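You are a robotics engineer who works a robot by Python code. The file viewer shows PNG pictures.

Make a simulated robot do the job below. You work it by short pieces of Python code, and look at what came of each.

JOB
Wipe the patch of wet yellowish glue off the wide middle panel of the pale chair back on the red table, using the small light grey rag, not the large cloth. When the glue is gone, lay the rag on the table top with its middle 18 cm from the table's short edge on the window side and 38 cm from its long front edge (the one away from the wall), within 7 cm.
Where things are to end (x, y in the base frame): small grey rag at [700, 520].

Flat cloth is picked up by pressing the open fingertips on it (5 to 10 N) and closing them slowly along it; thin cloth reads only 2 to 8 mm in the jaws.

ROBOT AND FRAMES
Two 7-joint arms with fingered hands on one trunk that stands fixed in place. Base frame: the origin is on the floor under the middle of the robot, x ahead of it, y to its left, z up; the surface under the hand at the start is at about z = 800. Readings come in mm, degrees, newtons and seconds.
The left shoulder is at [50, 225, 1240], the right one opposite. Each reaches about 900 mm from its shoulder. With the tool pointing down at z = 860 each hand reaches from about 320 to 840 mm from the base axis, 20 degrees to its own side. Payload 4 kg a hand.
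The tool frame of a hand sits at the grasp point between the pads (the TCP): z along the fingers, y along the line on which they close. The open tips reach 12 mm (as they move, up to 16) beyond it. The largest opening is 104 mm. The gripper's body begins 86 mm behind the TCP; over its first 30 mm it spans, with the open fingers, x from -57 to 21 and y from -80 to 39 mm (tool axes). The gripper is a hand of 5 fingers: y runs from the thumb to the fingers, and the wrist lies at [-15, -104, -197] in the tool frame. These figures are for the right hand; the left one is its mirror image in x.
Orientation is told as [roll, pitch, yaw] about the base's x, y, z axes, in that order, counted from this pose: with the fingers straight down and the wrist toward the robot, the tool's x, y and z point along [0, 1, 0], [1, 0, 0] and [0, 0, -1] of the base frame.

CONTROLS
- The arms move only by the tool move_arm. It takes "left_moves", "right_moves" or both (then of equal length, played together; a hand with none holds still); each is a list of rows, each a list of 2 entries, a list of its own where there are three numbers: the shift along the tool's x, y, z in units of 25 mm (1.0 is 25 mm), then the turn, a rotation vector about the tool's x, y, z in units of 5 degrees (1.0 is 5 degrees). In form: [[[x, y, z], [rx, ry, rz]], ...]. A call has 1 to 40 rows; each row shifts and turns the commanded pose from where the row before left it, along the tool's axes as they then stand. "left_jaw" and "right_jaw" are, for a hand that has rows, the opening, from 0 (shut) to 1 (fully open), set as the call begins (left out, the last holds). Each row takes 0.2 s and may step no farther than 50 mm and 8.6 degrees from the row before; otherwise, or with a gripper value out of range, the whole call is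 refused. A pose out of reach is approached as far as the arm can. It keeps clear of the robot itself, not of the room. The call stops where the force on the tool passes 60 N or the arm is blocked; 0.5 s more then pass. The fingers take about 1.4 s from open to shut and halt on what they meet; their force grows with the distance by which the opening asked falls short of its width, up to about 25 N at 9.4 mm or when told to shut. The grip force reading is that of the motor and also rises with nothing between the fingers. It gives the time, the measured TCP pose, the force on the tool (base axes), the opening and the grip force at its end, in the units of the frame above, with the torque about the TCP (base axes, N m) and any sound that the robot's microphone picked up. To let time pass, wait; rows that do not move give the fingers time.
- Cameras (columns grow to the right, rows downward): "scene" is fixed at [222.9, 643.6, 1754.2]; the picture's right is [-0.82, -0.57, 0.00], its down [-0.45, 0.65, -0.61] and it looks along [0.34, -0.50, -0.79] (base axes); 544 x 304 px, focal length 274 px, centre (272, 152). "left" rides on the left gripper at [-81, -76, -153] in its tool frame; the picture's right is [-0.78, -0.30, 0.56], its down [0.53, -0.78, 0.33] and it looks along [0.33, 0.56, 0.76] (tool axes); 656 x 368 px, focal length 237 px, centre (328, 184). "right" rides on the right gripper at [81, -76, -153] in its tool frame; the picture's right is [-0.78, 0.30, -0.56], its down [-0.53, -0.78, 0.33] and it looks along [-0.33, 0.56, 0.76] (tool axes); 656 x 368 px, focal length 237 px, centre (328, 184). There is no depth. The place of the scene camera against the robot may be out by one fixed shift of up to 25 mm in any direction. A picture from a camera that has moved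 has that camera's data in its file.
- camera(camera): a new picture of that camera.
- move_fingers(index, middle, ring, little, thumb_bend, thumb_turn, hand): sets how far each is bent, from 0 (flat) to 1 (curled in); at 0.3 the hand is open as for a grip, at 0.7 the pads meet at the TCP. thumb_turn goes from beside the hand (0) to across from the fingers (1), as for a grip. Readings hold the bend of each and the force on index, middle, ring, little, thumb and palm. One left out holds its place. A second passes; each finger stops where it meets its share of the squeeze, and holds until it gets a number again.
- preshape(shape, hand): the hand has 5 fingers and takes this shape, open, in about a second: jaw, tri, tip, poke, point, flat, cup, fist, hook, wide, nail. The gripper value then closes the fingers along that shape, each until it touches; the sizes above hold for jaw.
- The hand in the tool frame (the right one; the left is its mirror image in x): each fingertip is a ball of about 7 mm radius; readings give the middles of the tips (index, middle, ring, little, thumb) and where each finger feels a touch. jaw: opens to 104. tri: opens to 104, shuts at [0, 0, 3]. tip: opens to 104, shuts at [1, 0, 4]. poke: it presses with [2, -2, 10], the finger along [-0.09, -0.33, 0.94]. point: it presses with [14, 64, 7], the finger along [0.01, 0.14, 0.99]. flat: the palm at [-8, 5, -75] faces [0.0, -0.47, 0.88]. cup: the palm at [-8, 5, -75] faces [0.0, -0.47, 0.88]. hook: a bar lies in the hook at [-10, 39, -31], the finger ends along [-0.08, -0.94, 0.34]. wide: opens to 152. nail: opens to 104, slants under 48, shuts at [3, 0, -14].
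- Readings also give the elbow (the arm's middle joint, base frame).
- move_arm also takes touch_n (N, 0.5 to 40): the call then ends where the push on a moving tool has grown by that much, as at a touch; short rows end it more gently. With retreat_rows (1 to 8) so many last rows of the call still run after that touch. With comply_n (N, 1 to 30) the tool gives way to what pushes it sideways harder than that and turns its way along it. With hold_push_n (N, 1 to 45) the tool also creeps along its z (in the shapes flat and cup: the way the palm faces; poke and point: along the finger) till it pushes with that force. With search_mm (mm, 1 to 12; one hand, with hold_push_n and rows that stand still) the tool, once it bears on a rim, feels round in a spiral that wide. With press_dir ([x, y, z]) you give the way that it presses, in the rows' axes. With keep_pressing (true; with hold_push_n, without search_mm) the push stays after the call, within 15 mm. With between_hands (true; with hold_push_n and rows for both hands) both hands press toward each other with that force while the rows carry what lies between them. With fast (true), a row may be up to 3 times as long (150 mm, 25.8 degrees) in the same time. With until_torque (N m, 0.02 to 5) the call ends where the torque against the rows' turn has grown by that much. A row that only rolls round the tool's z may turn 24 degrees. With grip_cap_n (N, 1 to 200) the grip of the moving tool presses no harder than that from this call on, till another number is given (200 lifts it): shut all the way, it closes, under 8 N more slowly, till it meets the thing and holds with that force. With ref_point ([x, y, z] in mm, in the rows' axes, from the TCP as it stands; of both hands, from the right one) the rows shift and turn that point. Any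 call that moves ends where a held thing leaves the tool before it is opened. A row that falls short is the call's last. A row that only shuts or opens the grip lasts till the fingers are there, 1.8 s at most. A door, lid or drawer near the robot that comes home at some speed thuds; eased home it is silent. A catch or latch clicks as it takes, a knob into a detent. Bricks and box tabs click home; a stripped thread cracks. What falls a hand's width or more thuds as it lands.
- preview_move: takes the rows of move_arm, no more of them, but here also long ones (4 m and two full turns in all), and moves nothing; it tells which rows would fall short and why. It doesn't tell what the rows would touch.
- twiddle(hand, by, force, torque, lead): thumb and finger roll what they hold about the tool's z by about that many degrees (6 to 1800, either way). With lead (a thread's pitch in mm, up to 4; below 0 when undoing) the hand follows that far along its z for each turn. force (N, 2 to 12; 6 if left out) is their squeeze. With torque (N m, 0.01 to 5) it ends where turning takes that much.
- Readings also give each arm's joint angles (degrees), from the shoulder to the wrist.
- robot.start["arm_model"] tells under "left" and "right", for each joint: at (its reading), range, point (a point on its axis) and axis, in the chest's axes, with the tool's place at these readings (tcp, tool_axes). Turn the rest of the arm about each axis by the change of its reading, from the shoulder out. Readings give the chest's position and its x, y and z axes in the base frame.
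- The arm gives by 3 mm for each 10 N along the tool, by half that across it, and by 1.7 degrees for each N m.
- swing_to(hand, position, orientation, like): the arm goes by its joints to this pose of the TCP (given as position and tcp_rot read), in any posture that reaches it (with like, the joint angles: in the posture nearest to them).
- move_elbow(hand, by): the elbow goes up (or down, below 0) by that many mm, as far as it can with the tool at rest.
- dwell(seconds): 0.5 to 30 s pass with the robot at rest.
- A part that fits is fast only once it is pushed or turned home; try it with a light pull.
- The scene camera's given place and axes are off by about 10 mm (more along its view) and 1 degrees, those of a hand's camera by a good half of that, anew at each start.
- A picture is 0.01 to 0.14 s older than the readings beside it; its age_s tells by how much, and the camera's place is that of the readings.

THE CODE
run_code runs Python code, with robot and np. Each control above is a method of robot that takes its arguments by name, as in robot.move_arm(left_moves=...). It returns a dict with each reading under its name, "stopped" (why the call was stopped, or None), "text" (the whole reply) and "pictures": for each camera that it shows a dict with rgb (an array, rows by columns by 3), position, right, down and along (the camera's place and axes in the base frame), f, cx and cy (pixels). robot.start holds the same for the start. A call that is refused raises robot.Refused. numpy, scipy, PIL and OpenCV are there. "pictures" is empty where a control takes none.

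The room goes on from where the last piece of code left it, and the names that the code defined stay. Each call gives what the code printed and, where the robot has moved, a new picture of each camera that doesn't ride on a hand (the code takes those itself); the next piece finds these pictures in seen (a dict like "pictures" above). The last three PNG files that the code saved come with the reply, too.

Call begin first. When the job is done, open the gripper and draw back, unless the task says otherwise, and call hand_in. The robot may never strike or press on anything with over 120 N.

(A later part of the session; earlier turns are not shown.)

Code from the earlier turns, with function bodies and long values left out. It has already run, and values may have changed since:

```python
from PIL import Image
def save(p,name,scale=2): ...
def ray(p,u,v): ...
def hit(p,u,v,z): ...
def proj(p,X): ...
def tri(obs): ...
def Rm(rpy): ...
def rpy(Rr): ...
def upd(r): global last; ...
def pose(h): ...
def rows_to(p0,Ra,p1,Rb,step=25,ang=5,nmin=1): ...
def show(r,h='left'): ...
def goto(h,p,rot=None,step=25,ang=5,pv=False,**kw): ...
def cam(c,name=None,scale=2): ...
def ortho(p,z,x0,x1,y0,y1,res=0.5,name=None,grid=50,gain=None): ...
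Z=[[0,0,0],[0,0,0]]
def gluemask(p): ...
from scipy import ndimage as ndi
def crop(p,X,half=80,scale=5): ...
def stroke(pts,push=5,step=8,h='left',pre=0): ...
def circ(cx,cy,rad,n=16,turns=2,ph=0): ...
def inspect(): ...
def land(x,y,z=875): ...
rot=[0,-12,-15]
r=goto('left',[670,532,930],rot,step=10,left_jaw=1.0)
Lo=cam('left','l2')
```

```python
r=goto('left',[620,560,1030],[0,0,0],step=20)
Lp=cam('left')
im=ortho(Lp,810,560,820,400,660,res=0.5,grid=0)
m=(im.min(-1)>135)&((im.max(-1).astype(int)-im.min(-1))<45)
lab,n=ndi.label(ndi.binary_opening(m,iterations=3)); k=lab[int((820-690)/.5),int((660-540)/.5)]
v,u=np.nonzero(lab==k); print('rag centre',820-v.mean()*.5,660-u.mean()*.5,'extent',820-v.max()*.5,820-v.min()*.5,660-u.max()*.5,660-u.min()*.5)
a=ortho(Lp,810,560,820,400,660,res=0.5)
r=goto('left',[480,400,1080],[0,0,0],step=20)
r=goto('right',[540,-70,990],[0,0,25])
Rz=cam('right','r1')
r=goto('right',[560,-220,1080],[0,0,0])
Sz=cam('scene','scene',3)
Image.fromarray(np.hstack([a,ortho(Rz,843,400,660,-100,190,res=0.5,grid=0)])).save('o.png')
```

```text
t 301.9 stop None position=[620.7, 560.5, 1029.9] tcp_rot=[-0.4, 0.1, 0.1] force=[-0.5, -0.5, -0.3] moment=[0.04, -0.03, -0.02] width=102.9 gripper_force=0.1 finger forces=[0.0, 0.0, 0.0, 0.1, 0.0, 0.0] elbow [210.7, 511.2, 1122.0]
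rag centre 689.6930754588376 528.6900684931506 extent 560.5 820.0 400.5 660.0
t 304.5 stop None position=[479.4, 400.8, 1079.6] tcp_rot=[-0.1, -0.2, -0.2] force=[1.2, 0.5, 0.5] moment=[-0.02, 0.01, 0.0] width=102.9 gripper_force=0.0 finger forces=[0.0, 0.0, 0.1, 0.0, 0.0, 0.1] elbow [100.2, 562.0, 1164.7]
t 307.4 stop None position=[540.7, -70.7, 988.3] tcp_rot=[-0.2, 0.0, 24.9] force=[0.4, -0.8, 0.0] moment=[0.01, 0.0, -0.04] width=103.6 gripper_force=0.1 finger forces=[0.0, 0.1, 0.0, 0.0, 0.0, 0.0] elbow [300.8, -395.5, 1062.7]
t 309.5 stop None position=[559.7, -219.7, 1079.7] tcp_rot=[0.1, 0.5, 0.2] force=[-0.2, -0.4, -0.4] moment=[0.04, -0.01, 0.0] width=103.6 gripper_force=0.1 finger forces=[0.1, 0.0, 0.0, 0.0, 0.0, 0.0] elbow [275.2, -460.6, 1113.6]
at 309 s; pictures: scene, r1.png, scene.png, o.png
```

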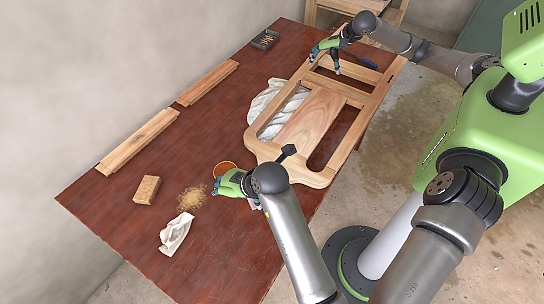

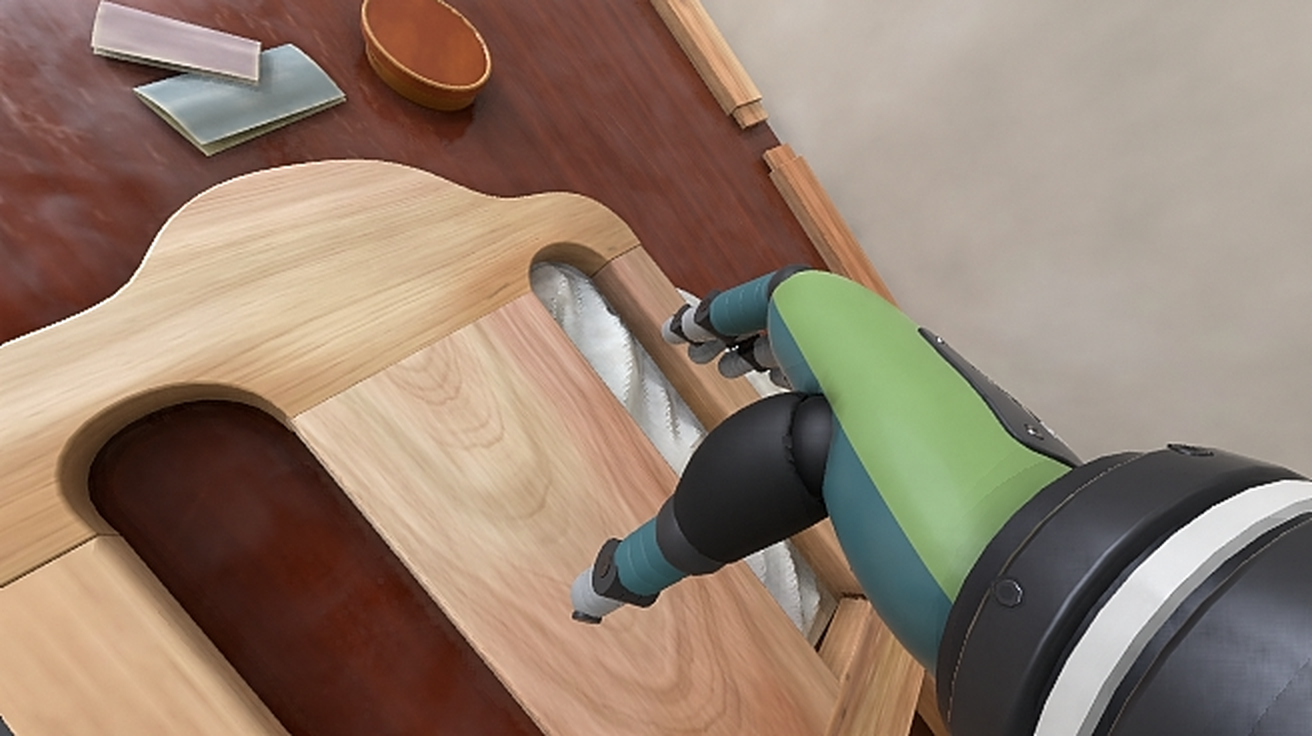

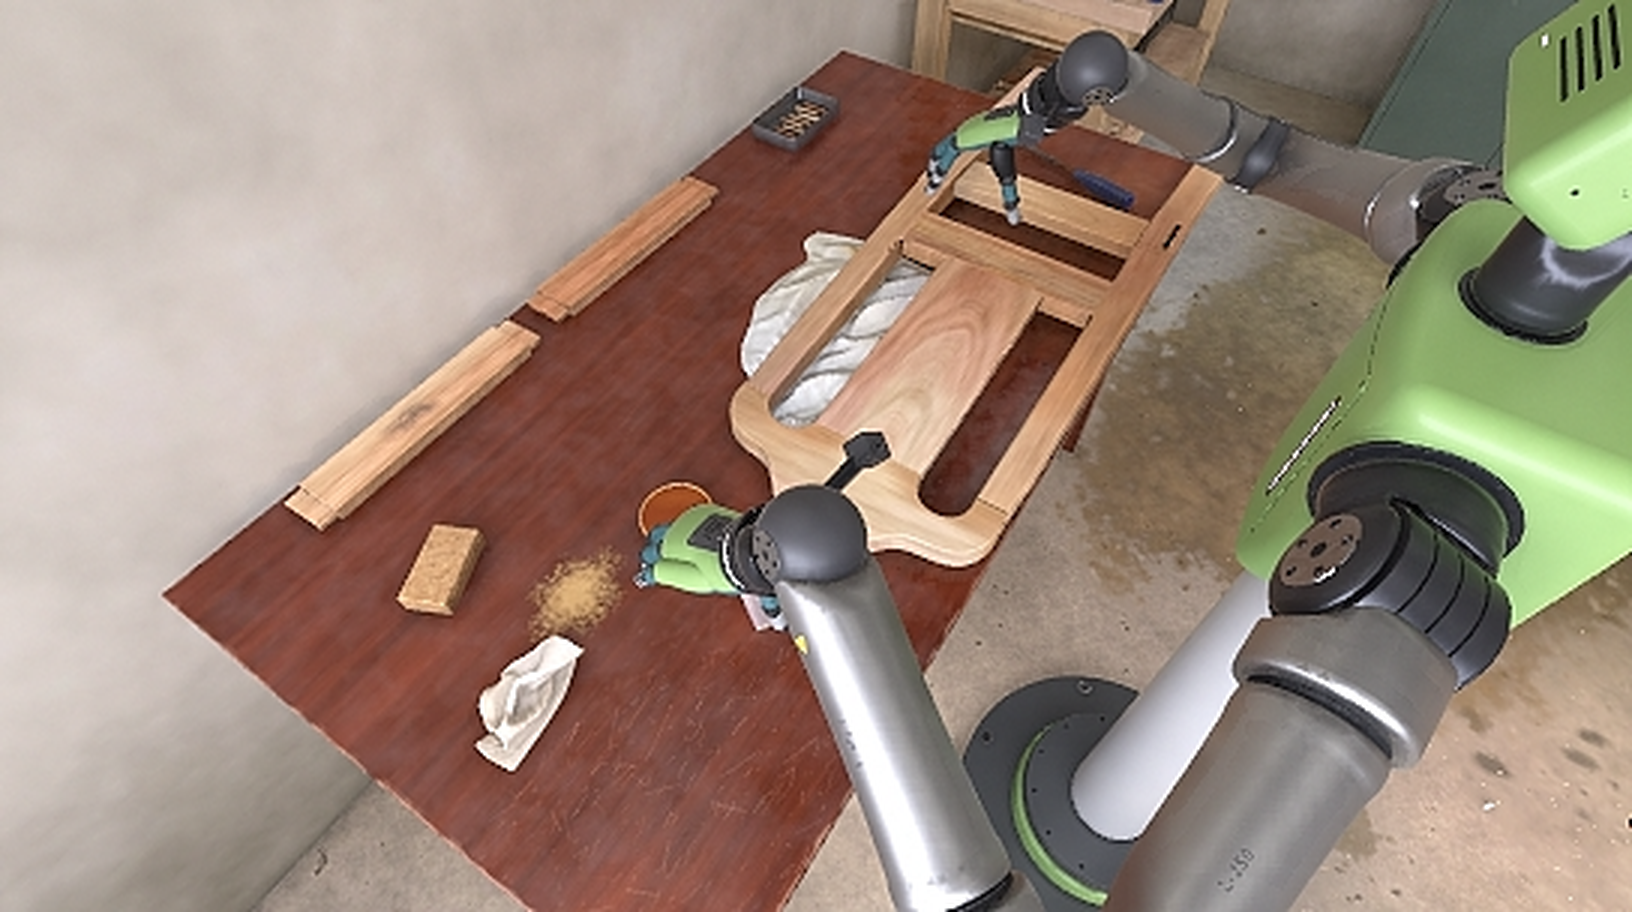

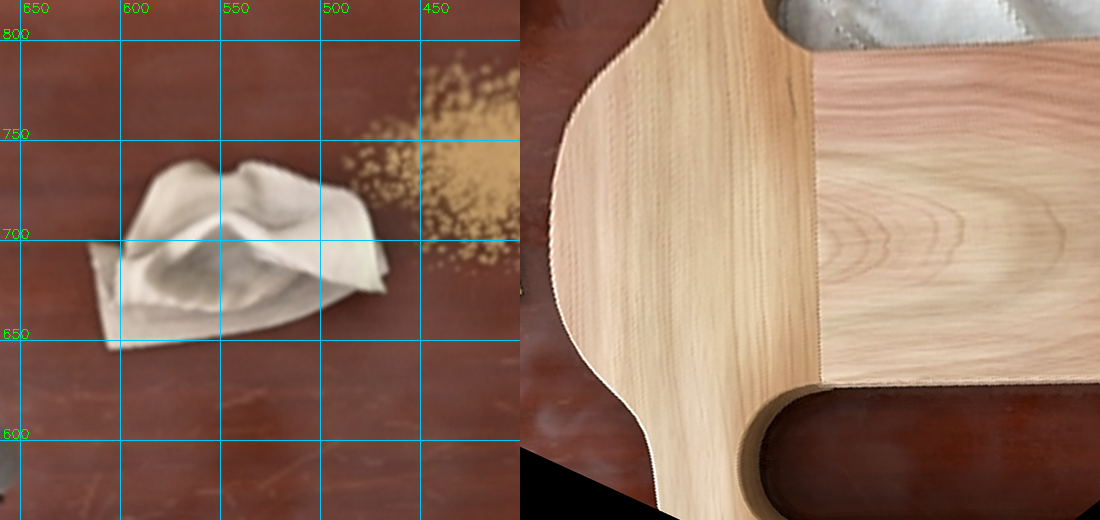

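Request:
hand_in()

```text
Handed in.
```

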